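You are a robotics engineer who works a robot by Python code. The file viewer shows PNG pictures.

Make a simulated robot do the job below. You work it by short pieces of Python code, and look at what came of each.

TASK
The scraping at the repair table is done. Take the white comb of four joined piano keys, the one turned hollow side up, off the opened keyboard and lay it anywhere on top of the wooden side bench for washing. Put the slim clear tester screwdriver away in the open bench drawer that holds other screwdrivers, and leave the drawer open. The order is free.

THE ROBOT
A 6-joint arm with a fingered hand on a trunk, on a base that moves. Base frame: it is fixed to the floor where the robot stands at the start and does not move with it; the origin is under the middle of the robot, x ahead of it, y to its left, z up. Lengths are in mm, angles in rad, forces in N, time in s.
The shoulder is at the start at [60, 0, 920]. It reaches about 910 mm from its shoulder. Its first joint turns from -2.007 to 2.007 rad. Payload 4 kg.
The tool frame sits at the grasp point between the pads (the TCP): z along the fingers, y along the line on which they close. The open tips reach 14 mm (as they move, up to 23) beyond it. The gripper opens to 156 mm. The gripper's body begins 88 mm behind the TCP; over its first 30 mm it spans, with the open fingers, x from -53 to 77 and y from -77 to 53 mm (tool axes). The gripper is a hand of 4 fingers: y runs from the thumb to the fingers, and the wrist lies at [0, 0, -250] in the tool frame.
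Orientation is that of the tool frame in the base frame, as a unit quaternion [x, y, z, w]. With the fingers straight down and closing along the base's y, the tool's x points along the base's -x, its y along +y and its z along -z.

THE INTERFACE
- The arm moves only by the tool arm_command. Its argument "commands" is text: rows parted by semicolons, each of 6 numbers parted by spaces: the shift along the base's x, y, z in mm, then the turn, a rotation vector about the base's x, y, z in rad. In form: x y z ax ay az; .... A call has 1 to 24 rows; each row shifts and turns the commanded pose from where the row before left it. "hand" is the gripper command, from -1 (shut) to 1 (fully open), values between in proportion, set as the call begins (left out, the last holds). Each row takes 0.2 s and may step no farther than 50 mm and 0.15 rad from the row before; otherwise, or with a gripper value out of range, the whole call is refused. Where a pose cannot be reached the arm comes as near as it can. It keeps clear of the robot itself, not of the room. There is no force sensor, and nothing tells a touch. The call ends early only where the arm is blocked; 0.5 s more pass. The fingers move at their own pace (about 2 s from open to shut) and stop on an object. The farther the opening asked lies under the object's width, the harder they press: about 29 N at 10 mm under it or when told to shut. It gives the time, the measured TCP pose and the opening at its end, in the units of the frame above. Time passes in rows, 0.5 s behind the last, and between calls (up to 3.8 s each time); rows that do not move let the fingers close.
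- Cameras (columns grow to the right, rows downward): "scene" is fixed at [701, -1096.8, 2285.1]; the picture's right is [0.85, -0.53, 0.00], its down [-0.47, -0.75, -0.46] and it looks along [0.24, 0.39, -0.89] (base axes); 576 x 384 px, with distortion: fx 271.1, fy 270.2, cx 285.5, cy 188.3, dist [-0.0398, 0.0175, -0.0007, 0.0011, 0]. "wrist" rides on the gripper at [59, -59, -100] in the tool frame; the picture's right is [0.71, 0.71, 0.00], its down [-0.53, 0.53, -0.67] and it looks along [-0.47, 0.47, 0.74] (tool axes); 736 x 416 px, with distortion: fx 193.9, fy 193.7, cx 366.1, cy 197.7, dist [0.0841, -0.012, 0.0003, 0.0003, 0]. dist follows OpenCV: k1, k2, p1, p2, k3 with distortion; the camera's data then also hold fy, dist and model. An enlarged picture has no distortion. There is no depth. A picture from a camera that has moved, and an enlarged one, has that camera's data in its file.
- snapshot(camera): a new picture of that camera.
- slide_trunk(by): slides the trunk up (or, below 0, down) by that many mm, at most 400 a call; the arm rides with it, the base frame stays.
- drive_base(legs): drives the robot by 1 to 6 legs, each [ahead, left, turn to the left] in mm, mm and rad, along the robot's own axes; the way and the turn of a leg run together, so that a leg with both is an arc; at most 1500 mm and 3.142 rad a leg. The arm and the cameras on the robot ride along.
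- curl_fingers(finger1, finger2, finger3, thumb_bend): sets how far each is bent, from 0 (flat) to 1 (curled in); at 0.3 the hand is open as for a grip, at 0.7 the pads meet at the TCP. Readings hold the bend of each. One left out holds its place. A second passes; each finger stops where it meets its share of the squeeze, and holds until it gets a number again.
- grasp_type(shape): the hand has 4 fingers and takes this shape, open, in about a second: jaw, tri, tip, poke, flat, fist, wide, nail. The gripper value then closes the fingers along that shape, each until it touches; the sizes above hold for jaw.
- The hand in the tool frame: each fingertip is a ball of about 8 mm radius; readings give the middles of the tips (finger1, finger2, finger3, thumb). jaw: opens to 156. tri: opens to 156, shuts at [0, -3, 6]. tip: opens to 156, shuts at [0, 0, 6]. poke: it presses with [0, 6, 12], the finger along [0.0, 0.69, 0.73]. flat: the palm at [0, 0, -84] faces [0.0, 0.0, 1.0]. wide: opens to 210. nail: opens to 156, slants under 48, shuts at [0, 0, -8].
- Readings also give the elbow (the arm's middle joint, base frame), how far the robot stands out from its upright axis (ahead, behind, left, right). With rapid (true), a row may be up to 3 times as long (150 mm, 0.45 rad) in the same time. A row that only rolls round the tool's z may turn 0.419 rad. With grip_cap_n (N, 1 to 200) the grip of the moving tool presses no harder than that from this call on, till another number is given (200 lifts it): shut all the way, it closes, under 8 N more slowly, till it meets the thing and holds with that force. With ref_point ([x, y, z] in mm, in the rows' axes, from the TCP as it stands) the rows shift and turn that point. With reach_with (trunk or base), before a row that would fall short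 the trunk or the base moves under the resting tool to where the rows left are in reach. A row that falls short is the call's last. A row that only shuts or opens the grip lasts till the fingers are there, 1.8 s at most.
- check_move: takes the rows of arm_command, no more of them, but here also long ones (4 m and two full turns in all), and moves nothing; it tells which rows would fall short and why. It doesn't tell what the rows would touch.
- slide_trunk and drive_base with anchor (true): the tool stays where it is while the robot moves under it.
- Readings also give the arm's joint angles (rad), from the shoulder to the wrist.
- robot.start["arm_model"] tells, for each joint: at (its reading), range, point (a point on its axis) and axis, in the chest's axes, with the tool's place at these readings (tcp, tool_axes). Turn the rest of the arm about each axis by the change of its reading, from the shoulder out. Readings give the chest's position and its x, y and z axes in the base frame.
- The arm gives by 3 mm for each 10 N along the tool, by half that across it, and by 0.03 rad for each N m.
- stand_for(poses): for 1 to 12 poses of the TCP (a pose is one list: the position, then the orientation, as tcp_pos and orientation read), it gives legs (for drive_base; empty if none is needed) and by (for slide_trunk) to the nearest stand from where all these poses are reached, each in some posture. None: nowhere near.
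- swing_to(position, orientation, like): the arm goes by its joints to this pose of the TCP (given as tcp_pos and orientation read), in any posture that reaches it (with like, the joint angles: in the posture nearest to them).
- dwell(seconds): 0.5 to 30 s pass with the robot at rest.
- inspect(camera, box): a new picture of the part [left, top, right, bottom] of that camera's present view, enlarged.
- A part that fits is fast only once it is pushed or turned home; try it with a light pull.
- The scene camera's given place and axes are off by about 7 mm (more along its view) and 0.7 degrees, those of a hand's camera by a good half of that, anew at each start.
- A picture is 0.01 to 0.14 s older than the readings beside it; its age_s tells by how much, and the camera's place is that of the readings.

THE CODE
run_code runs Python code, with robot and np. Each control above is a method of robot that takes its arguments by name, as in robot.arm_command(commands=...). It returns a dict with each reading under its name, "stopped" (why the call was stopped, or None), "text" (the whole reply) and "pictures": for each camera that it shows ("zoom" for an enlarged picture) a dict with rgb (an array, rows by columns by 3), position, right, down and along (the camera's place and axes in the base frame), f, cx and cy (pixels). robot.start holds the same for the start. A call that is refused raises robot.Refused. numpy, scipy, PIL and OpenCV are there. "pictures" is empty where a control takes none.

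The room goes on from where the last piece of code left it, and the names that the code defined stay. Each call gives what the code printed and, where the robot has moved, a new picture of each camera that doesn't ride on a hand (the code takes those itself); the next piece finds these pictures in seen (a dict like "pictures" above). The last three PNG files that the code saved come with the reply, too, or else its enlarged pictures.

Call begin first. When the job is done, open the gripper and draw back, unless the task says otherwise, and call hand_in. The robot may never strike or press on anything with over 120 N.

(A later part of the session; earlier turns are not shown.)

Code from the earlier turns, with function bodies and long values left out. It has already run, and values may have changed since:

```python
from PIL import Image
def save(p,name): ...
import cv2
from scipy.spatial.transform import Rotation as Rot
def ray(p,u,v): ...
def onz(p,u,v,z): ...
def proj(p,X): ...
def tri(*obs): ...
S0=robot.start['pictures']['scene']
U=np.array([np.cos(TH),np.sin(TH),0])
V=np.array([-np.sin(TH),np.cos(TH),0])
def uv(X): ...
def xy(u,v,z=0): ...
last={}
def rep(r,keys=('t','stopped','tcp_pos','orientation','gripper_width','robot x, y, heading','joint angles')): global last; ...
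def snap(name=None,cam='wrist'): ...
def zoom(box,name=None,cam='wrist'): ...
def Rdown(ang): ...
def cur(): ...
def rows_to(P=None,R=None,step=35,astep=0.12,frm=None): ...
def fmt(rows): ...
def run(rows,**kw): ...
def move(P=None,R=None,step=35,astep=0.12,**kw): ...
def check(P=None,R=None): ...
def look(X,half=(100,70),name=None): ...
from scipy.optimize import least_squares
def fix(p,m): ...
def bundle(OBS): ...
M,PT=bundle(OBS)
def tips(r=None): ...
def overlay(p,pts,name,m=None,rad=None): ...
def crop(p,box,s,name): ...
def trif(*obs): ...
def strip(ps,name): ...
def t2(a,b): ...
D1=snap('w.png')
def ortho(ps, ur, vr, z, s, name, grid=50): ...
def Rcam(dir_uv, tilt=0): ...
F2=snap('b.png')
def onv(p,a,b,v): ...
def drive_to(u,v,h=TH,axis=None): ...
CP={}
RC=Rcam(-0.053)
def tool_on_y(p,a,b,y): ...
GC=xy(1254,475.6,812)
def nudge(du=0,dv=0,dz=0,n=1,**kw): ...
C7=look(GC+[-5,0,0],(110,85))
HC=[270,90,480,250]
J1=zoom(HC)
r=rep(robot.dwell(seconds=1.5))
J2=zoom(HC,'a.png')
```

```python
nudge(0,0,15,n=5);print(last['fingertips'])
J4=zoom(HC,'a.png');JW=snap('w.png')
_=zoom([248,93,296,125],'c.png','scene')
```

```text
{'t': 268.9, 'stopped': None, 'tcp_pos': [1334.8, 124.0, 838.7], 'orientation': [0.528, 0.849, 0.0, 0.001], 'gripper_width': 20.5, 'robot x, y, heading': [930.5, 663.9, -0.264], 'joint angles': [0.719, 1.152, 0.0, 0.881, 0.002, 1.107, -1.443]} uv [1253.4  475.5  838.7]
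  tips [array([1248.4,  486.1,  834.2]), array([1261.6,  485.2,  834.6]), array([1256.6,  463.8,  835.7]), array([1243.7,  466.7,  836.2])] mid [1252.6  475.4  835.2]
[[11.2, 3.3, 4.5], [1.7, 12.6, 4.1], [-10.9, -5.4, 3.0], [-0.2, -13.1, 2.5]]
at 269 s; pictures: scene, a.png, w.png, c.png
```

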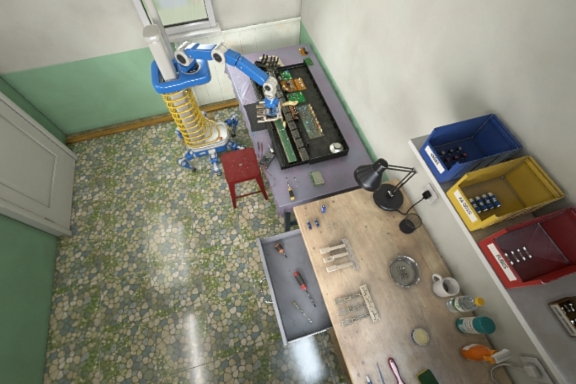

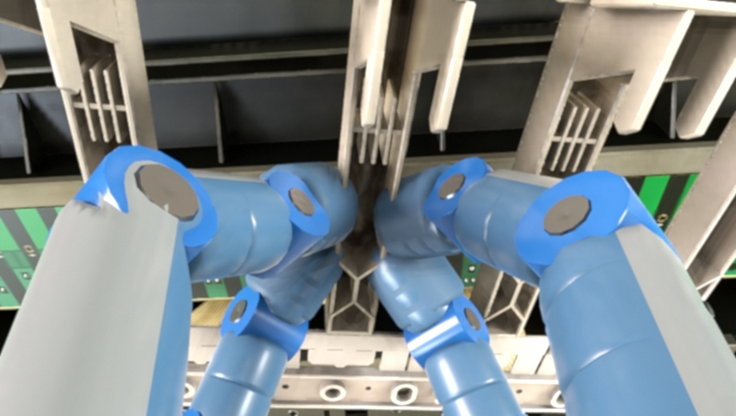

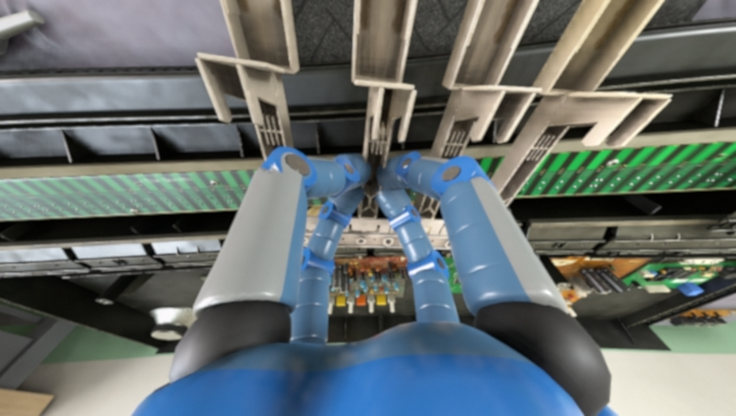

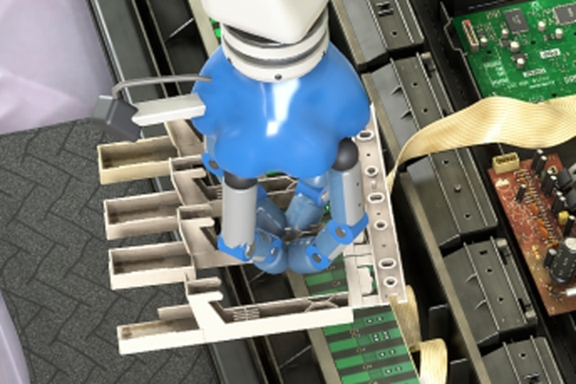

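```python
MOD={'r1':CP['r1'],'r2':xy(1226.3,522,809.4),'r3':xy(1224.3,477.3,809.4),'r4':CP['r4'],'k3m':xy(1211.1,472,833.7),'k2m':xy(1212.9,517,834),'k2p':xy(1214.1,528.5,833),'h5':xy(1313,469.7,812),'ov':xy(1314,493,812),'x3':xy(1269,474.3,809.5)}
O=xy(1254,475.6,810)
def pnp(obs,x0=None):
    def f(x):
        R=Rot.from_rotvec(x[3:]);return np.concatenate([(proj(fix(p,M),[R.apply(MOD[n]-O)+O+x[:3]])[0]-[a,b])*300/p['f'] for n,p,a,b in obs])
    s=least_squares(f,np.r_[cur()[0]-O,0,0,0] if x0 is None else x0);x=s.x
    print('origin uv',uv(O+x[:3]),'rot deg about U,V,Z',np.degrees([x[3:]@U,x[3:]@V,x[5]]),'rms',np.sqrt(np.mean(s.fun**2)).round(2));return x
x4=pnp([('r2',J4,571,140),('r3',J4,378,131),('r4',J4,102,108),('k3m',J4,368,122),('k2m',J4,626,130),('k2p',J4,688,136),('h5',J4,332,392),('ov',J4,404,393),('r1',JW,536,155)])
x2=pnp([('r2',J2,576,136),('r3',J2,374,127),('r4',J2,100,116),('k3m',J2,358,117),('k2m',J2,630,131),('k2p',J2,694,135),('h5',J2,338,392),('ov',J2,410,393)])
r=rep(robot.dwell(seconds=10));print(r['fingertips'])
J5=zoom(HC,'a.png')
Image.fromarray(cv2.absdiff(J4['rgb'],J5['rgb'])*3).save('b.png')
```

```text
origin uv [1253.9  475.   836. ] rot deg about U,V,Z [-3.1 -1.8 -6.3] rms 2.36
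origin uv [1253.4  473.7  811.6] rot deg about U,V,Z [-1.6 -0.7 -4.1] rms 0.73
{'t': 278.9, 'stopped': None, 'tcp_pos': [1334.8, 124.0, 838.5], 'orientation': [0.528, 0.849, 0.0, 0.001], 'gripper_width': 21.0, 'robot x, y, heading': [930.5, 663.9, -0.264], 'joint angles': [0.719, 1.154, 0.0, 0.881, 0.002, 1.105, -1.443]} uv [1253.4  475.5  838.5]
[[12.1, 5.2, 3.6], [1.7, 12.6, 4.1], [-10.9, -5.4, 3.0], [-0.2, -13.1, 2.5]]
at 279 s; pictures: scene, a.png, b.png
```

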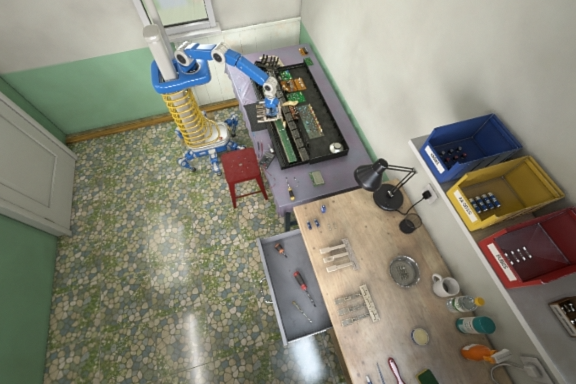

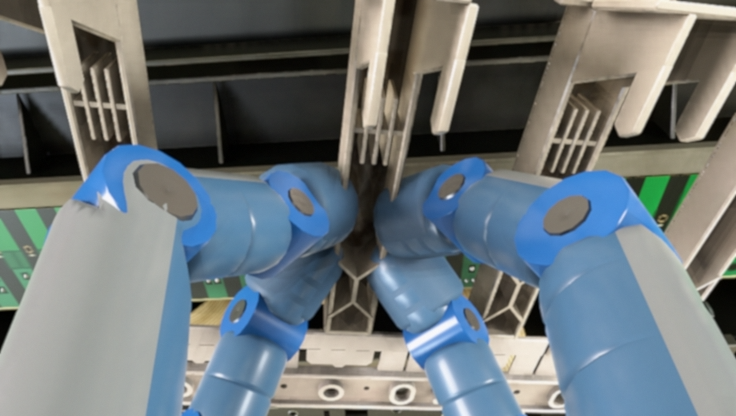

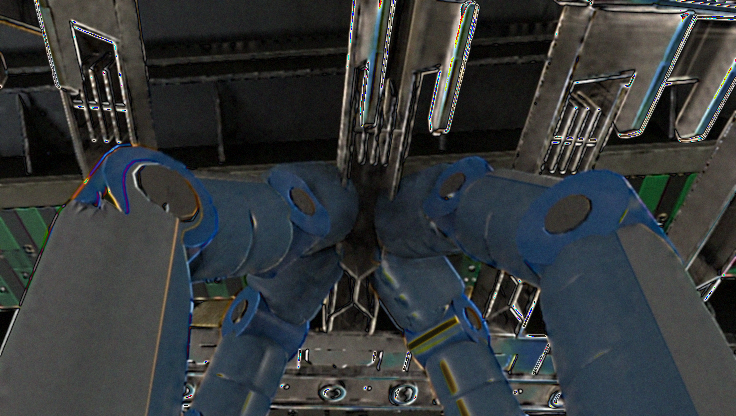

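```python
def drift(a,b,boxes={'k3hook':(345,70,470,140),'k2hook':(600,60,730,145),'r4':(70,60,135,140),'spine':(310,375,430,410)}):
    out={}
    ga=cv2.cvtColor(a['rgb'],cv2.COLOR_RGB2GRAY);gb=cv2.cvtColor(b['rgb'],cv2.COLOR_RGB2GRAY)
    for n,(l,t,r_,b_) in boxes.items():
        m=cv2.matchTemplate(gb,ga[t:b_,l:r_],cv2.TM_CCOEFF_NORMED);_,v,_,loc=cv2.minMaxLoc(m);out[n]=(loc[0]-l,loc[1]-t,round(v,2))
    print(out)
drift(J4,J5)
rows=[np.array([0,0,0,0,0,.08])]*2+[np.array([0,0,0,0,0,-.08])]*4+[np.array([0,0,0,0,0,.08])]*2
rows+=[np.array([-8,8,0,0,0,0]),np.array([8,-8,0,0,0,0])]*2+[np.array([0,0,10,0,0,0]),np.array([0,0,-10,0,0,0])]*2
r=run(rows);print(r['fingertips'])
J6=zoom(HC);drift(J4,J6)
for i in range(2):
    r=rep(robot.dwell(seconds=15));print(r['fingertips'])
    J7=zoom(HC,'a.png');drift(J4,J7)
```

```text
{'k3hook': (2, 1, 0.98), 'k2hook': (1, 3, 0.98), 'r4': (0, -2, 0.99), 'spine': (-2, 0, 0.98)}
{'t': 282.6, 'stopped': None, 'tcp_pos': [1333.1, 124.0, 837.7], 'orientation': [0.528, 0.849, 0.0, -0.001], 'gripper_width': 21.0, 'robot x, y, heading': [930.5, 663.9, -0.264], 'joint angles': [0.719, 1.155, 0.0, 0.878, -0.002, 1.112, -1.442]} uv [1251.7  475.1  837.7]
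[[11.9, 3.7, 3.5], [1.7, 12.6, 4.1], [-10.9, -5.4, 3.0], [-0.2, -13.1, 2.5]]
{'k3hook': (2, 2, 0.96), 'k2hook': (1, 3, 0.98), 'r4': (0, -2, 0.97), 'spine': (-2, 0, 0.98)}
{'t': 297.6, 'stopped': None, 'tcp_pos': [1334.1, 123.0, 838.7], 'orientation': [0.528, 0.849, 0.0, -0.001], 'gripper_width': 20.7, 'robot x, y, heading': [930.5, 663.9, -0.264], 'joint angles': [0.719, 1.154, 0.0, 0.878, -0.002, 1.11, -1.442]} uv [1253.   474.4  838.7]
[[11.9, 3.7, 3.5], [1.7, 12.6, 4.1], [-10.9, -5.4, 3.0], [-0.2, -13.1, 2.5]]
{'k3hook': (2, 2, 0.97), 'k2hook': (0, 4, 0.98), 'r4': (1, -2, 0.96), 'spine': (-3, 0, 0.97)}
{'t': 312.6, 'stopped': None, 'tcp_pos': [1334.0, 123.0, 838.7], 'orientation': [0.528, 0.849, 0.0, -0.001], 'gripper_width': 20.8, 'robot x, y, heading': [930.5, 663.9, -0.264], 'joint angles': [0.719, 1.154, 0.0, 0.878, -0.002, 1.11, -1.442]} uv [1252.9  474.4  838.7]
[[11.9, 3.7, 3.5], [1.7, 12.6, 4.1], [-10.9, -5.4, 3.0], [-0.2, -13.1, 2.5]]
{'k3hook': (3, 2, 0.95), 'k2hook': (1, 4, 0.97), 'r4': (1, -2, 0.97), 'spine': (-3, 0, 0.98)}
at 313 s; pictures: scene, a.png
```

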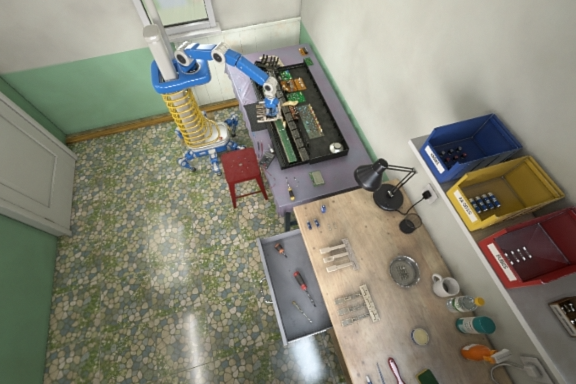

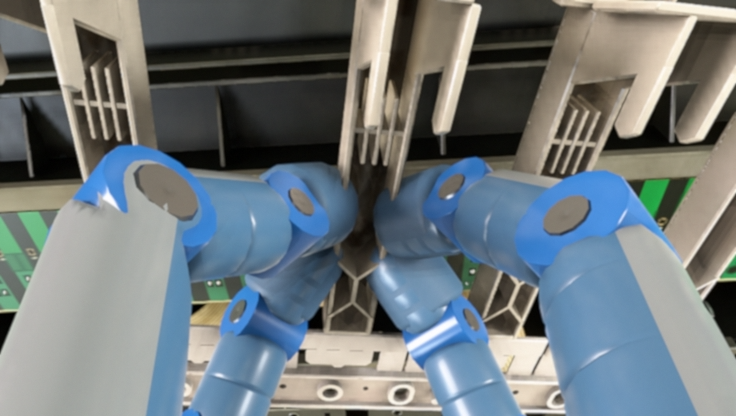

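```python
move(xy(1253,475,930),RC,step=8)
J6=zoom(HC);drift(J7,J6)
_=zoom([245,85,305,135],'b.png','scene')
move(xy(1200,520,940),Rcam(-np.pi/2+0.11),step=10,astep=0.065)
J6=zoom(HC,'a.png');drift(J7,J6);print(last['fingertips'])
```

```text
{'t': 315.6, 'stopped': None, 'tcp_pos': [1335.7, 122.7, 928.3], 'orientation': [0.523, 0.852, -0.001, -0.001], 'gripper_width': 20.8, 'robot x, y, heading': [930.5, 663.9, -0.264], 'joint angles': [0.717, 1.023, 0.0, 0.855, -0.002, 1.264, -1.449]} uv [1254.6  474.5  928.3]
{'k3hook': (0, 1, 0.72), 'k2hook': (0, 0, 0.83), 'r4': (0, -1, 0.99), 'spine': (0, 0, 0.97)}
{'t': 320.5, 'stopped': None, 'tcp_pos': [1294.4, 182.4, 941.0], 'orientation': [0.951, 0.308, 0.001, 0.0], 'gripper_width': 20.8, 'robot x, y, heading': [930.5, 663.9, -0.264], 'joint angles': [0.719, 0.721, 0.0, 1.356, 0.0, 1.063, -0.038]} uv [1198.9  521.   941. ]
{'k3hook': (1, 1, 0.68), 'k2hook': (0, 2, 0.51), 'r4': (1, 0, 0.89), 'spine': (-1, 1, 0.76)}
[[11.9, 3.7, 3.5], [1.3, 12.8, 4.2], [-11.9, -6.3, 3.0], [-0.2, -13.1, 2.5]]
at 321 s; pictures: scene, b.png, a.png
```

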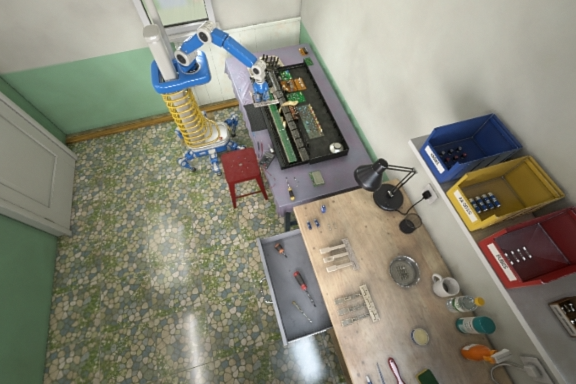

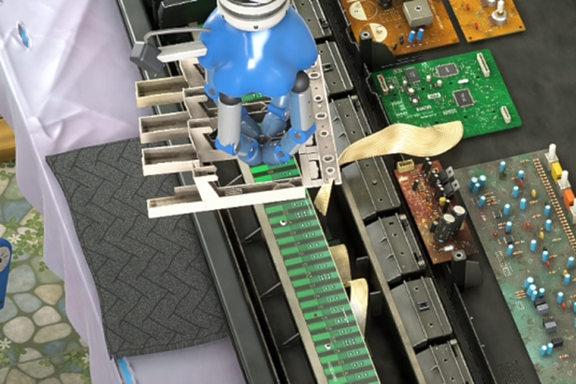

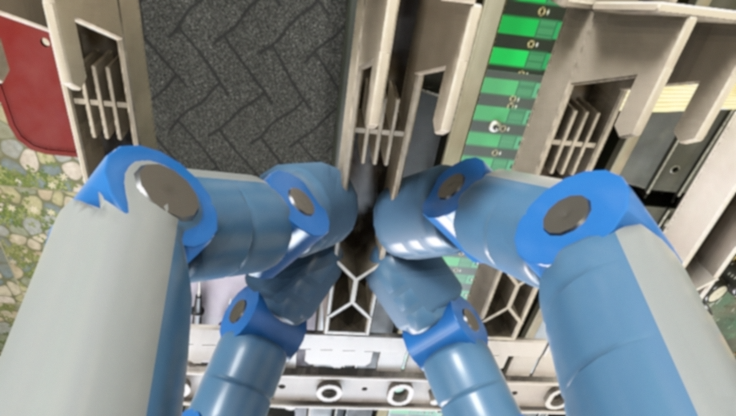

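```python
rep(robot.slide_trunk(by=70))
RB=Rcam(-np.pi/2+0.11)
move(xy(1180,860,1010),RB,step=16)
J6=zoom(HC);drift(J7,J6)
drive_to(400,890)
J6=zoom(HC,'a.png');drift(J7,J6);print(last['fingertips'])
_=zoom([225,50,345,170],'b.png','scene')
```

```text
{'t': 322.0, 'stopped': None, 'tcp_pos': [1294.8, 181.9, 1010.3], 'orientation': [0.951, 0.309, 0.001, 0.0], 'gripper_width': 20.8, 'robot x, y, heading': [930.5, 663.9, -0.264], 'joint angles': [0.719, 0.717, 0.0, 1.351, 0.0, 1.072, -0.04]} uv [1199.4  520.7 1010.3]
{'t': 326.9, 'stopped': None, 'tcp_pos': [1367.8, 512.9, 1011.4], 'orientation': [0.952, 0.305, -0.003, 0.0], 'gripper_width': 20.8, 'robot x, y, heading': [930.5, 663.9, -0.264], 'joint angles': [0.068, 0.291, 0.0, 2.028, -0.005, 0.827, 0.621]} uv [1181.4  859.2 1011.4]
{'k3hook': (2, 2, 0.86), 'k2hook': (0, 2, 0.76), 'r4': (1, -1, 0.89), 'spine': (-1, 1, 0.75)}
{'t': 332.3, 'stopped': None, 'tcp_pos': [1062.1, 600.8, 1010.2], 'orientation': [0.952, 0.306, -0.003, 0.001], 'gripper_width': 20.8, 'robot x, y, heading': [624.6, 748.9, -0.258], 'joint angles': [0.066, 0.293, 0.0, 2.03, -0.007, 0.826, 0.625]} uv [ 863.4  862.3 1010.2]
base uv [402.2 888.4  -0.3] -0.258
{'k3hook': (4, 1, 0.6), 'k2hook': (-432, 223, 0.48), 'r4': (1, -3, 0.87), 'spine': (-2, 1, 0.85)}
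[[11.9, 3.7, 3.5], [1.3, 12.8, 4.2], [-11.9, -6.3, 3.0], [-0.2, -13.1, 2.5]]
at 332 s; pictures: scene, a.png, b.png
```

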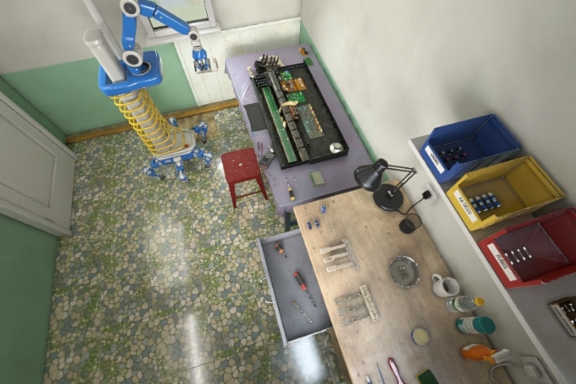

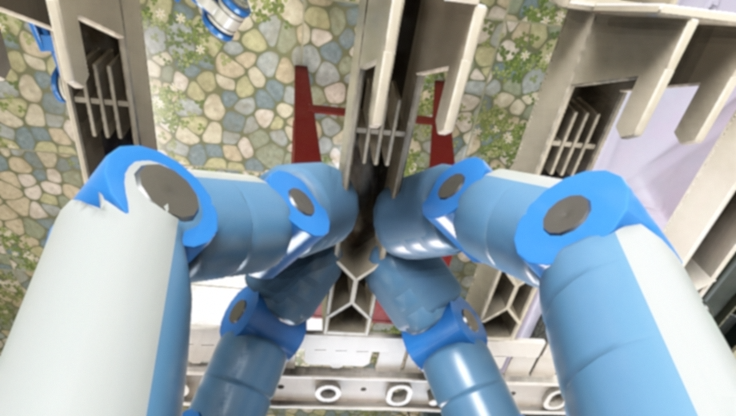

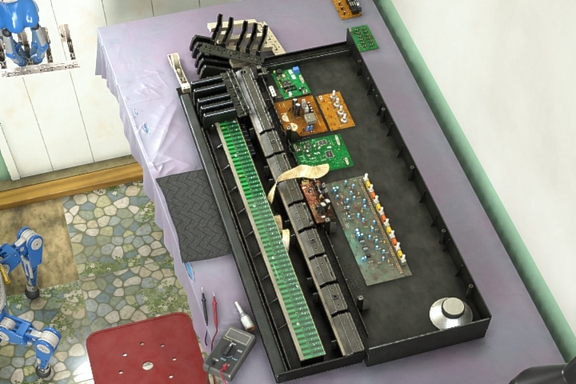

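```python
drive_to(400,-580)
J8=zoom(HC);drift(J6,J8)
drive_to(720,-590)
J8=zoom(HC,'a.png');drift(J6,J8);print(last['fingertips'],last['chest position'])
snap('w.png')
_=zoom([200,200,410,340],'b.png','scene')
```

```text
{'t': 351.4, 'stopped': None, 'tcp_pos': [692.6, -779.9, 1009.7], 'orientation': [0.948, 0.318, -0.004, 0.001], 'gripper_width': 21.2, 'robot x, y, heading': [250.2, -643.7, -0.235], 'joint angles': [0.066, 0.293, 0.0, 2.03, -0.007, 0.826, 0.625]} uv [ 875.5 -566.9 1009.7]
base uv [ 412.8 -553.6   -0.2] -0.235
{'k3hook': (2, 1, 0.81), 'k2hook': (-592, 122, 0.58), 'r4': (0, -2, 0.83), 'spine': (-2, 1, 0.84)}
{'t': 356.5, 'stopped': None, 'tcp_pos': [974.4, -896.3, 1008.4], 'orientation': [0.948, 0.318, -0.004, 0.001], 'gripper_width': 21.2, 'robot x, y, heading': [528.8, -758.9, -0.236], 'joint angles': [0.068, 0.293, 0.0, 2.03, -0.007, 0.826, 0.625]} uv [1178.2 -603.9 1008.4]
base uv [ 712.1 -590.4   -0.2] -0.236
{'k3hook': (16, -70, 0.55), 'k2hook': (0, 1, 0.73), 'r4': (0, -2, 0.86), 'spine': (-1, 1, 0.85)}
[[11.9, 3.7, 3.5], [1.3, 12.8, 4.2], [-11.9, -6.3, 3.0], [-0.2, -13.1, 2.5]] [531.6, -761.2, 1185.5]
at 357 s; pictures: scene, a.png, w.png, b.png
```

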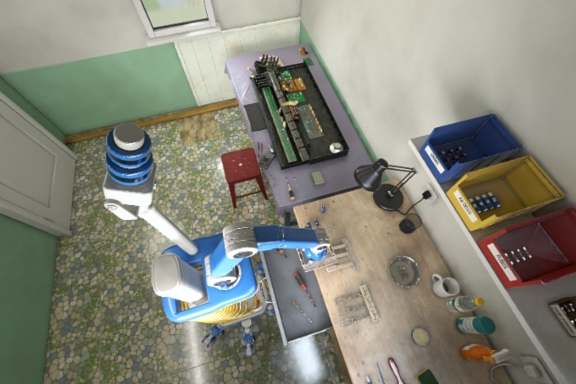

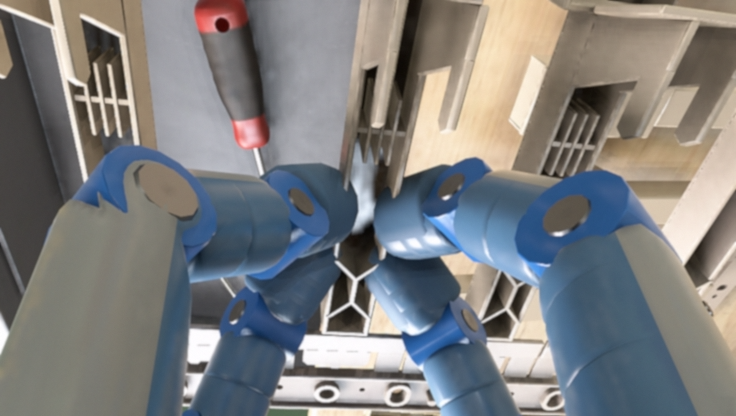

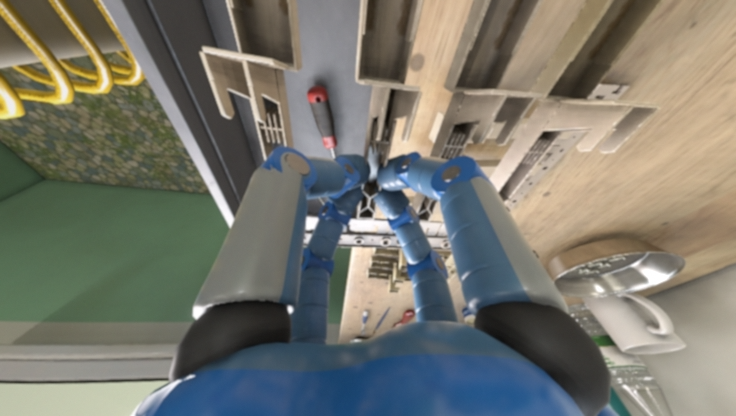

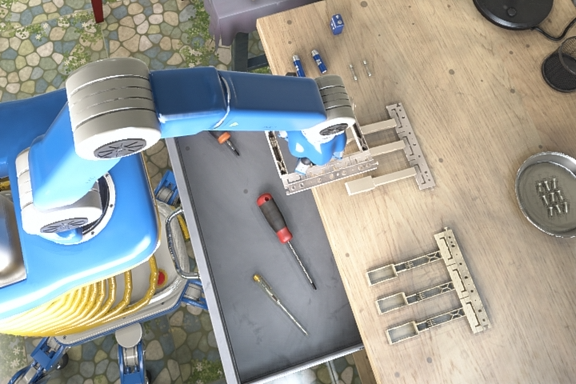

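```python
JW=snap()
def pnp2(obs,Rg):
    def f(x):
        R=Rot.from_rotvec(x[3:])*Rg;return np.concatenate([(proj(fix(p,M),[R.apply(MOD[n]-O)+x[:3]])[0]-[a,b])*300/p['f'] for n,p,a,b in obs])
    s=least_squares(f,np.r_[cur()[0],0,0,0]);x=s.x;R=Rot.from_rotvec(x[3:])*Rg
    print('origin uv',uv(x[:3]),'rot deg about U,V,Z',np.degrees([x[3:]@U,x[3:]@V,x[5]]),'rms',np.sqrt(np.mean(s.fun**2)).round(2));return x[:3],R
Rg=Rot.from_rotvec([0,0,-np.pi/2+0.053])
Pc,Rc=pnp2([('r2',J8,570,146),('r3',J8,380,133),('r4',J8,103,99),('k3m',J8,375,125),('k2m',J8,626,137),('k2p',J8,687,139),('h5',J8,326,392),('ov',J8,397,395),('x3',J8,356,284)],Rg)
P0,R0=cur()
Pin=R0.inv().apply(Pc-P0);Rin=R0.inv()*Rc;print('in hand',Pin)
RP=Rg*Rin.inv();print('tool z',RP.apply([0,0,1])*100)
OUT=[xy(1149,583,797),xy(1149,557,797),xy(1142,418,797),xy(1142,444,797),xy(1327,582,797),xy(1317,407,797)]
def outline(P,R): return [uv(P+R.apply(Pin+Rin.apply(c-O))) for c in OUT]
PP=xy(1495,-595,913)-RP.apply(Pin)
print(uv(PP),outline(PP,RP))
drive_to(810,-595)
check(PP+[0,0,60],RP);check(PP,RP)
```

```text
origin uv [1178.3 -603.  1007.4] rot deg about U,V,Z [-1.9  4.2  0.6] rms 2.22
in hand [ 0.8 -0.4  1. ]
tool z [  7.2   0.8 -99.7]
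[1494.8 -595.9  914. ] [array([1596.7, -484.5,  900. ]), array([1570.7, -485.8,  900. ]), array([1431.5, -486.2,  900. ]), array([1457.5, -484.8,  900. ]), array([1605.1, -662.3,  900. ]), array([1429.8, -661.5,  900. ])]
{'t': 359.1, 'stopped': None, 'tcp_pos': [1068.3, -927.4, 1010.6], 'orientation': [0.948, 0.318, -0.004, 0.001], 'gripper_width': 20.9, 'robot x, y, heading': [630.0, -788.2, -0.234], 'joint angles': [0.068, 0.293, 0.0, 2.028, -0.007, 0.826, 0.623]} uv [1277.  -608.9 1010.6]
base uv [ 817.4 -591.6   -0.2] -0.234
every row is in reach
fingertips at the last pose, as now bent (base frame): [[1293.0, -970.0, 970.0], [1289.0, -983.0, 970.0], [1268.0, -976.0, 969.0], [1273.0, -963.0, 970.0]]
every row is in reach
fingertips at the last pose, as now bent (base frame): [[1293.0, -970.0, 910.0], [1289.0, -983.0, 910.0], [1268.0, -976.0, 909.0], [1273.0, -963.0, 910.0]]
at 359 s; pictures: scene
```

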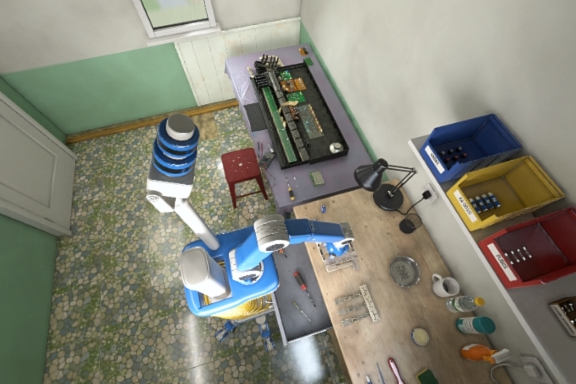

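```python
move(xy(1390,-600,990),RP,step=12,astep=0.02);rep(robot.dwell(seconds=.5))
N1=snap('a.png')
move(PP+[0,0,60],RP,step=10);rep(robot.dwell(seconds=.5))
N2=snap('b.png')
_=zoom([300,155,450,305],'c.png','scene')
```

```text
{'t': 361.9, 'stopped': None, 'tcp_pos': [1177.8, -949.4, 988.3], 'orientation': [0.948, 0.315, 0.036, 0.008], 'gripper_width': 20.9, 'robot x, y, heading': [630.1, -788.2, -0.234], 'joint angles': [0.059, 0.581, 0.0, 1.655, 0.038, 0.838, 0.613]} uv [1388.4 -600.8  988.3]
{'t': 362.4, 'stopped': None, 'tcp_pos': [1177.9, -949.1, 988.3], 'orientation': [0.948, 0.315, 0.036, 0.008], 'gripper_width': 21.0, 'robot x, y, heading': [630.1, -788.2, -0.234], 'joint angles': [0.059, 0.581, 0.0, 1.655, 0.038, 0.838, 0.613]} uv [1388.4 -600.5  988.3]
{'t': 365.1, 'stopped': None, 'tcp_pos': [1281.6, -974.0, 975.8], 'orientation': [0.95, 0.309, 0.035, 0.008], 'gripper_width': 21.0, 'robot x, y, heading': [630.1, -788.2, -0.234], 'joint angles': [0.049, 0.944, 0.0, 1.059, 0.03, 1.073, 0.642]} uv [1495.  -596.9  975.8]
{'t': 365.6, 'stopped': None, 'tcp_pos': [1281.6, -974.1, 976.1], 'orientation': [0.95, 0.309, 0.035, 0.008], 'gripper_width': 21.0, 'robot x, y, heading': [630.1, -788.2, -0.234], 'joint angles': [0.049, 0.942, 0.0, 1.061, 0.03, 1.072, 0.642]} uv [1495.  -597.   976.1]
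at 366 s; pictures: scene, a.png, b.png, c.png
```

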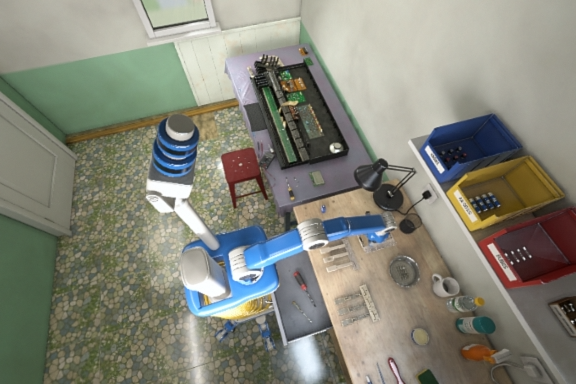

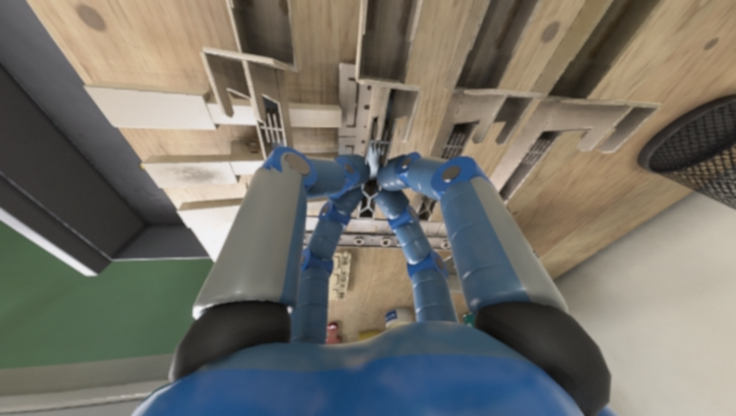

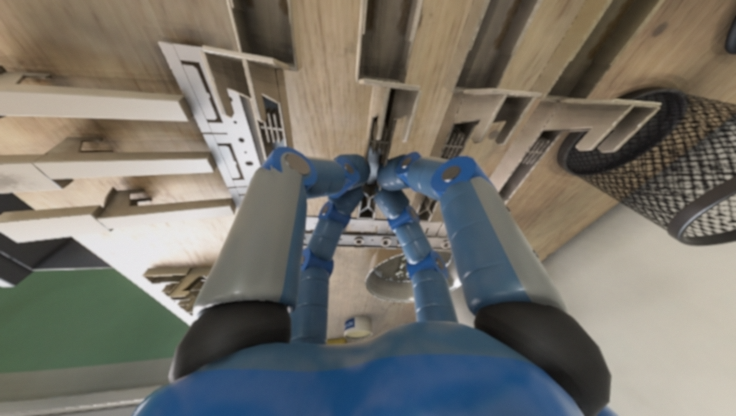

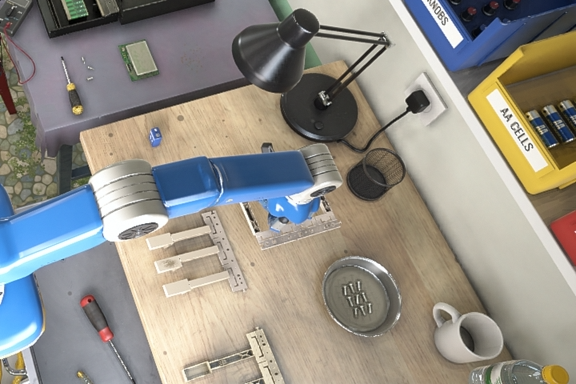

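```python
trif((N1,711,43),(N2,660,28))
trif((N1,339,64),(N2,159,42))
trif((N1,91,17),(D1,688,68))
trif((N1,549,32),(F2,353,162)) if False else None
print('knot',uv(onz(fix(N1,M),549,32,900)))
print('3comb spine back edge',uv(onz(fix(N2,M),203,46,902)),uv(onz(fix(N2,M),262,150,902)))
print('cup',uv(onz(fix(N2,M),560,155,900)),'dish',uv(onz(fix(N2,M),385,253,900)))
print(outline(*cur()))
```

```text
[1665.1 -974.7  758.3] uv [1864.7 -495.2  758.3] [2.3, 2.3]
[1167.7 -889.6  909.2] uv [1362.7 -545.9  909.2] [0.1, 0.1]
[1020.6 -850.8  900. ] uv [1210.5 -547.7  900. ] [1.2, 1.2]
knot [1517.6 -513.2  900. ]
3comb spine back edge [1382.6 -545.   902. ] [1400.9 -616.7  902. ]
cup [1701.9 -601.3  900. ] dish [1550.3 -788.   900. ]
[array([1597.8, -486.3,  962. ]), array([1571.8, -487.5,  962. ]), array([1432.7, -486.8,  962. ]), array([1458.6, -485.6,  962. ]), array([1604.8, -664.2,  962.1]), array([1429.5, -662.1,  962.2])]
at 366 s; pictures: none, as the robot has not moved
```

```python
move(PP+[0,0,20],RP,step=8)
K0=zoom(HC)
move(PP+[0,0,5],RP,step=4);rep(robot.dwell(seconds=.5));print(outline(*cur()),tips()[:,2])
K1_=zoom(HC,'a.png');drift(K0,K1_);snap('b.png')
_=zoom([345,205,420,265],'c.png','scene')
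```

```text
{'t': 367.5, 'stopped': None, 'tcp_pos': [1282.0, -973.2, 932.9], 'orientation': [0.949, 0.313, 0.034, 0.007], 'gripper_width': 20.8, 'robot x, y, heading': [630.1, -788.2, -0.234], 'joint angles': [0.047, 1.009, 0.0, 1.07, 0.031, 0.997, 0.634]} uv [1495.1 -596.   932.9]
{'t': 369.7, 'stopped': None, 'tcp_pos': [1282.5, -972.6, 918.7], 'orientation': [0.949, 0.313, 0.034, 0.007], 'gripper_width': 20.8, 'robot x, y, heading': [630.1, -788.2, -0.234], 'joint angles': [0.045, 1.03, 0.0, 1.073, 0.031, 0.972, 0.634]} uv [1495.5 -595.3  918.7]
{'t': 370.2, 'stopped': None, 'tcp_pos': [1282.5, -972.6, 918.7], 'orientation': [0.949, 0.313, 0.034, 0.007], 'gripper_width': 20.8, 'robot x, y, heading': [630.1, -788.2, -0.234], 'joint angles': [0.045, 1.03, 0.0, 1.073, 0.031, 0.972, 0.634]} uv [1495.5 -595.3  918.7]
[array([1597.3, -483.8,  904.4]), array([1571.3, -485.2,  904.4]), array([1432.2, -485.6,  904.8]), array([1458.1, -484.2,  904.8]), array([1605.8, -661.6,  904.4]), array([1430.5, -660.9,  904.9])] [916.1 915.  914.8 915.7]
{'k3hook': (1, 0, 0.89), 'k2hook': (1, 0, 0.93), 'r4': (0, 0, 0.99), 'spine': (0, 0, 0.99)}
at 370 s; pictures: scene, a.png, b.png, c.png
```

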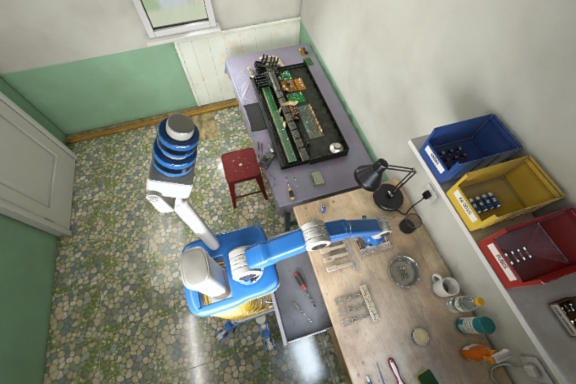

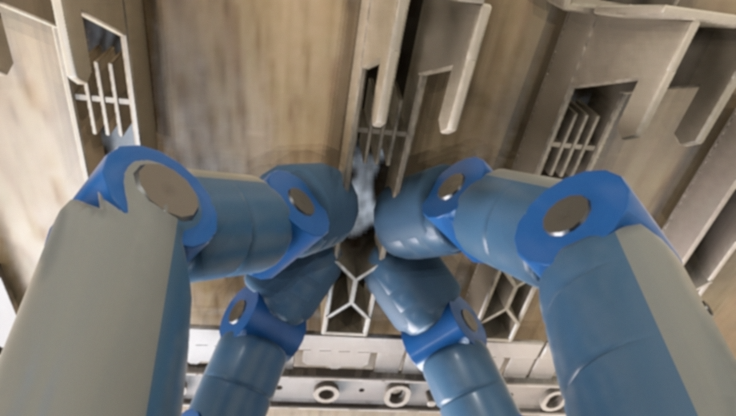

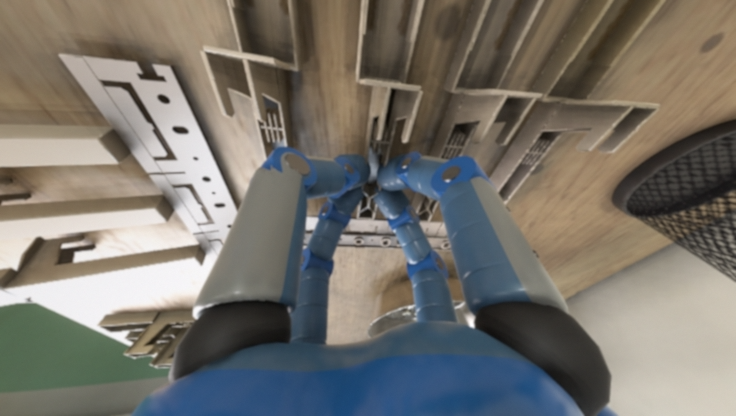

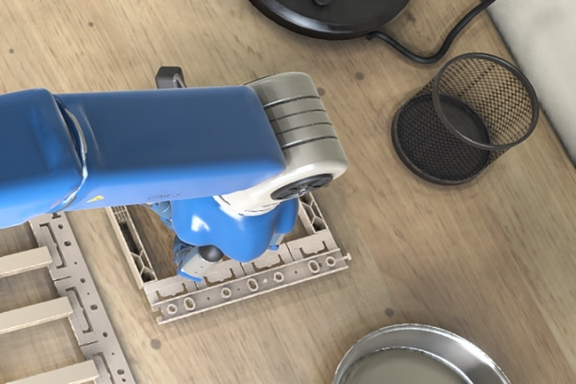

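```python
nudge(0,0,-4,n=2);print(outline(*cur()))
K2_=zoom(HC);drift(K0,K2_)
r=run([np.zeros(6)]*4,hand=-1+2*32/156);r=rep(robot.dwell(seconds=1.5));print(r['fingertips'])
K3_=zoom(HC,'a.png');snap('b.png')
```

```text
{'t': 371.3, 'stopped': None, 'tcp_pos': [1281.0, -973.1, 914.9], 'orientation': [0.949, 0.313, 0.034, 0.007], 'gripper_width': 20.8, 'robot x, y, heading': [630.1, -788.2, -0.234], 'joint angles': [0.045, 1.037, 0.0, 1.073, 0.031, 0.967, 0.632]} uv [1494.1 -596.2  914.9]
  tips [array([1504.6, -589. ,  912.3]), array([1505.3, -602.9,  911.2]), array([1482.1, -601.6,  911. ]), array([1483.9, -588.2,  911.9])] mid [1494.  -595.4  911.6]
[array([1596. , -484.7,  900.6]), array([1570. , -486.1,  900.6]), array([1430.9, -486.5,  901. ]), array([1456.8, -485.1,  901. ]), array([1604.5, -662.5,  900.6]), array([1429.2, -661.8,  901.1])]
{'k3hook': (1, 1, 0.88), 'k2hook': (6, 5, 0.92), 'r4': (-2, 4, 0.91), 'spine': (0, -1, 0.98)}
{'t': 373.2, 'stopped': None, 'tcp_pos': [1281.0, -973.0, 915.4], 'orientation': [0.949, 0.312, 0.034, 0.007], 'gripper_width': 31.9, 'robot x, y, heading': [630.1, -788.2, -0.234], 'joint angles': [0.045, 1.035, 0.0, 1.073, 0.031, 0.967, 0.634]} uv [1494.1 -596.1  915.4]
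{'t': 374.8, 'stopped': None, 'tcp_pos': [1281.7, -972.7, 915.2], 'orientation': [0.949, 0.313, 0.034, 0.007], 'gripper_width': 31.9, 'robot x, y, heading': [630.1, -788.2, -0.234], 'joint angles': [0.045, 1.035, 0.0, 1.073, 0.031, 0.967, 0.634]} uv [1494.7 -595.6  915.2]
[[22.1, 2.1, 4.7], [1.4, 21.0, 4.4], [-21.7, -2.5, 4.4], [1.1, -20.4, 4.9]]
at 375 s; pictures: scene, a.png, b.png
```

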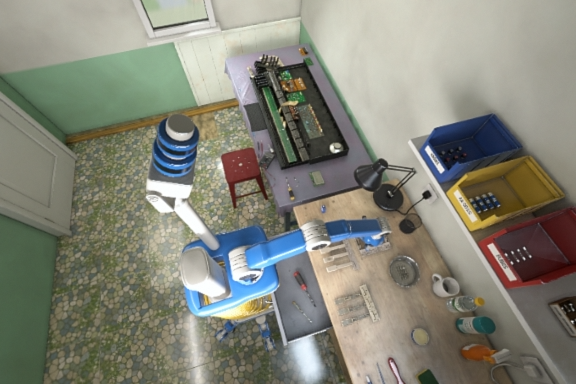

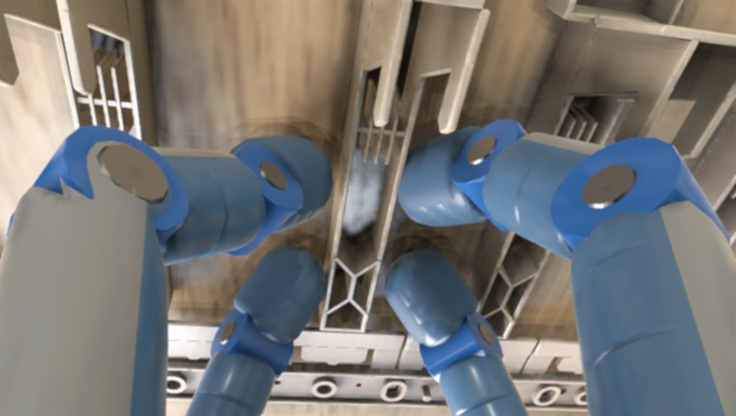

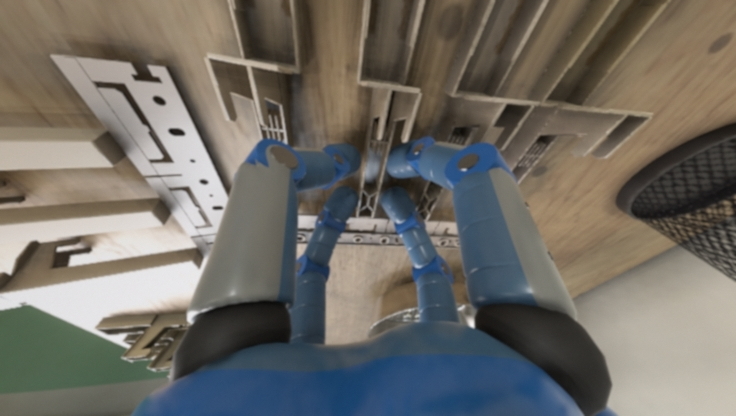

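```python
r=run([np.zeros(6)]*3,hand=-1+2*38/156);r=rep(robot.dwell(seconds=1));print(r['fingertips'])
K4_=zoom(HC,'a.png')
Sa=zoom([345,205,420,265],None,'scene')
nudge(0,0,12,n=4);print(last['fingertips'])
K5_=zoom(HC,'b.png')
Sb=zoom([345,205,420,265],None,'scene')
Image.fromarray(np.concatenate([Sa['rgb'],Sb['rgb']],1)).save('c.png')
```

```text
{'t': 375.8, 'stopped': None, 'tcp_pos': [1281.1, -972.0, 915.7], 'orientation': [0.949, 0.312, 0.034, 0.007], 'gripper_width': 38.8, 'robot x, y, heading': [630.1, -788.2, -0.234], 'joint angles': [0.045, 1.035, 0.0, 1.072, 0.031, 0.97, 0.635]} uv [1493.9 -595.1  915.7]
{'t': 376.8, 'stopped': None, 'tcp_pos': [1281.0, -971.8, 915.8], 'orientation': [0.949, 0.312, 0.034, 0.007], 'gripper_width': 37.9, 'robot x, y, heading': [630.1, -788.2, -0.234], 'joint angles': [0.044, 1.035, 0.0, 1.072, 0.031, 0.97, 0.635]} uv [1493.8 -594.9  915.8]
[[27.5, -0.5, 5.7], [0.0, 27.4, 6.1], [-27.1, 0.2, 5.4], [-0.5, -27.2, 6.3]]
{'t': 378.0, 'stopped': None, 'tcp_pos': [1280.4, -973.3, 926.3], 'orientation': [0.949, 0.313, 0.034, 0.007], 'gripper_width': 37.9, 'robot x, y, heading': [630.1, -788.2, -0.234], 'joint angles': [0.047, 1.018, 0.0, 1.072, 0.031, 0.984, 0.632]} uv [1493.6 -596.5  926.3]
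  tips [array([1510.5, -574.4,  922.3]), array([1515.6, -613.2,  921.2]), array([1476.3, -619. ,  918.3]), array([1472.3, -580. ,  919. ])] mid [1493.7 -596.7  920.2]
[[27.5, -0.5, 5.7], [0.0, 27.4, 6.1], [-28.8, 0.0, 6.3], [-0.5, -27.2, 6.3]]
at 378 s; pictures: scene, a.png, b.png, c.png
```

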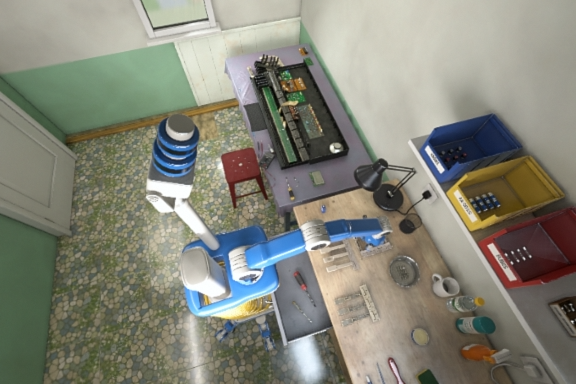

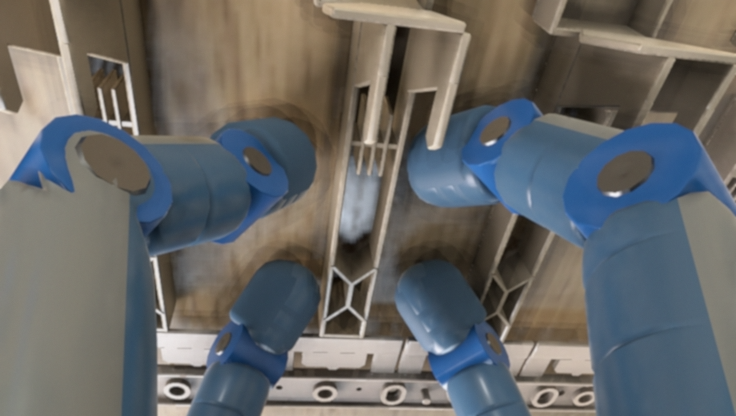

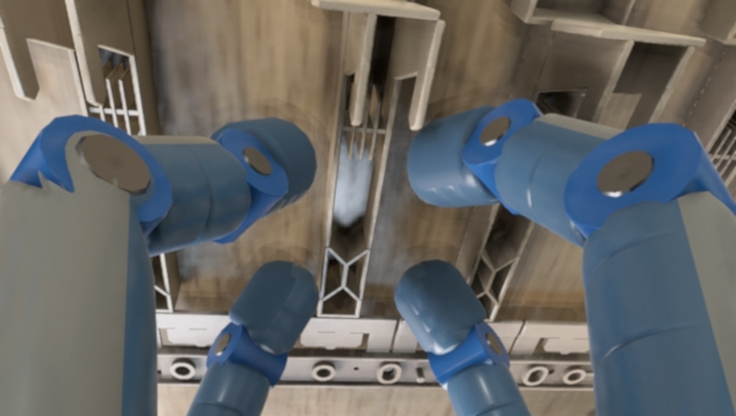

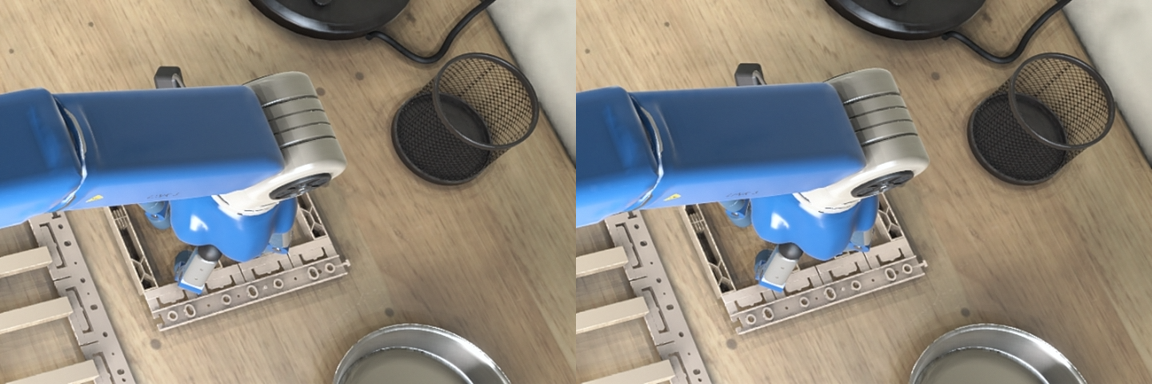

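```python
nudge(0,0,60,n=6)
move(xy(1380,-610,1040),Rcam(-1.0),step=20)
move(xy(1280,-605,1080),Rcam(0),step=20,hand=1,grip_cap_n=200)
rep(robot.dwell(seconds=1.5))
_=look(xy(1470,-590,905),(150,85),'a.png')
drive_to(400,-560)
rep(robot.dwell(seconds=2))
_=zoom([240,165,480,350],'b.png','scene')
_=zoom([205,40,385,215],'c.png','scene')
```

```text
{'t': 379.7, 'stopped': None, 'tcp_pos': [1282.6, -973.2, 987.8], 'orientation': [0.949, 0.313, 0.034, 0.007], 'gripper_width': 37.9, 'robot x, y, heading': [630.1, -788.2, -0.234], 'joint angles': [0.047, 0.927, 0.0, 1.056, 0.03, 1.093, 0.635]} uv [1495.7 -595.8  987.8]
  tips [array([1512.6, -573.7,  983.8]), array([1517.7, -612.6,  982.7]), array([1480.2, -616.6,  979.8]), array([1474.4, -579.3,  980.5])] mid [1496.2 -595.6  981.7]
{'t': 381.6, 'stopped': None, 'tcp_pos': [1167.3, -956.1, 1038.5], 'orientation': [0.855, 0.518, 0.005, -0.001], 'gripper_width': 37.9, 'robot x, y, heading': [630.1, -788.2, -0.234], 'joint angles': [0.068, 0.52, 0.0, 1.588, 0.009, 1.026, 0.169]} uv [1380.  -610.1 1038.5]
{'t': 383.9, 'stopped': None, 'tcp_pos': [1070.5, -925.0, 1081.5], 'orientation': [0.503, 0.864, -0.003, 0.0], 'gripper_width': 156.1, 'robot x, y, heading': [630.1, -788.2, -0.234], 'joint angles': [0.056, 0.173, 0.0, 1.955, -0.007, 1.016, -0.806]} uv [1278.4 -606.  1081.5]
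{'t': 385.4, 'stopped': None, 'tcp_pos': [1070.2, -924.7, 1081.2], 'orientation': [0.504, 0.864, -0.004, 0.0], 'gripper_width': 156.1, 'robot x, y, heading': [630.1, -788.2, -0.234], 'joint angles': [0.056, 0.175, 0.0, 1.955, -0.007, 1.014, -0.805]} uv [1278.1 -605.7 1081.2]
{'t': 391.6, 'stopped': None, 'tcp_pos': [675.7, -783.8, 1080.5], 'orientation': [0.507, 0.862, -0.002, 0.001], 'gripper_width': 156.1, 'robot x, y, heading': [231.6, -644.4, -0.25], 'joint angles': [0.056, 0.173, 0.0, 1.957, -0.005, 1.012, -0.805]} uv [ 860.3 -575.2 1080.5]
base uv [ 395.1 -559.3   -0.2] -0.25
{'t': 393.6, 'stopped': None, 'tcp_pos': [676.2, -784.0, 1080.9], 'orientation': [0.507, 0.862, -0.002, 0.001], 'gripper_width': 156.1, 'robot x, y, heading': [231.8, -644.5, -0.25], 'joint angles': [0.056, 0.173, 0.0, 1.957, -0.005, 1.012, -0.805]} uv [ 860.8 -575.2 1080.9]
at 394 s; pictures: scene, a.png, b.png, c.png
```

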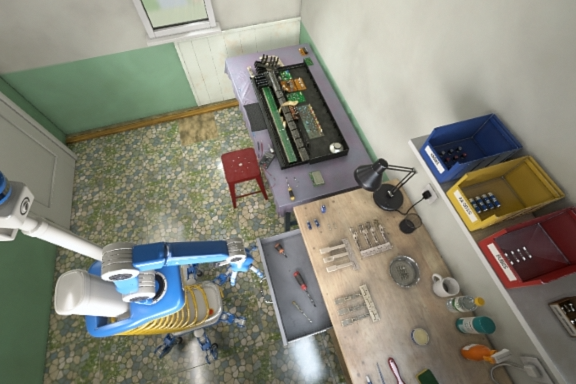

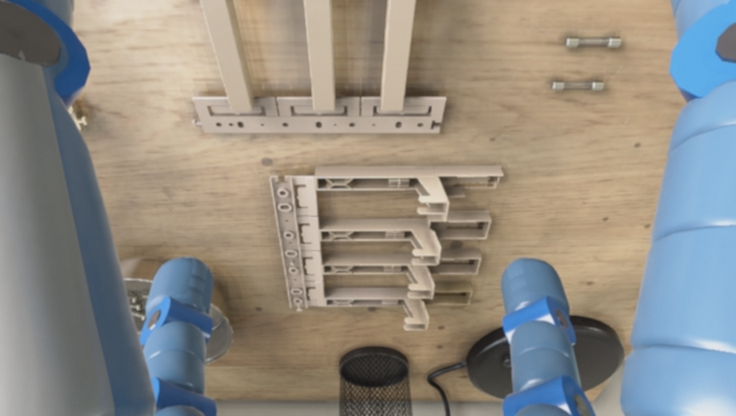

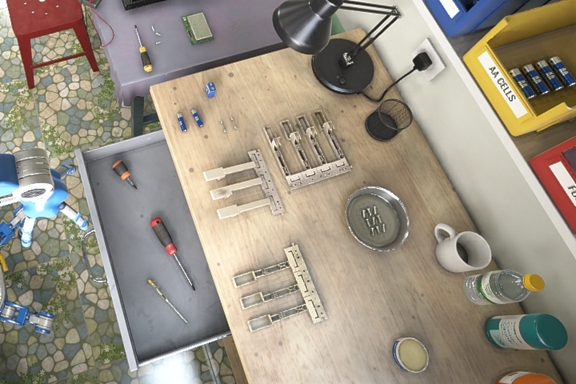

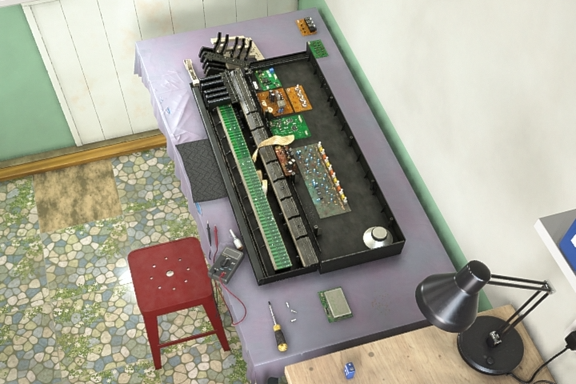

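```python
S1=snap(None,'scene')
a=S0['rgb'].astype(float);b=S1['rgb'].astype(float);b*=a[:,300:].mean()/b[:,300:].mean()
d=np.clip(np.abs(a-b)*4,0,255).astype(np.uint8)
Image.fromarray(d[30:,200:]).resize((376*3,354*3),Image.BICUBIC).save('a.png')
_=zoom([282,292,327,326],'b.png','scene')
```

```text
at 394 s; pictures: a.png, b.png
```

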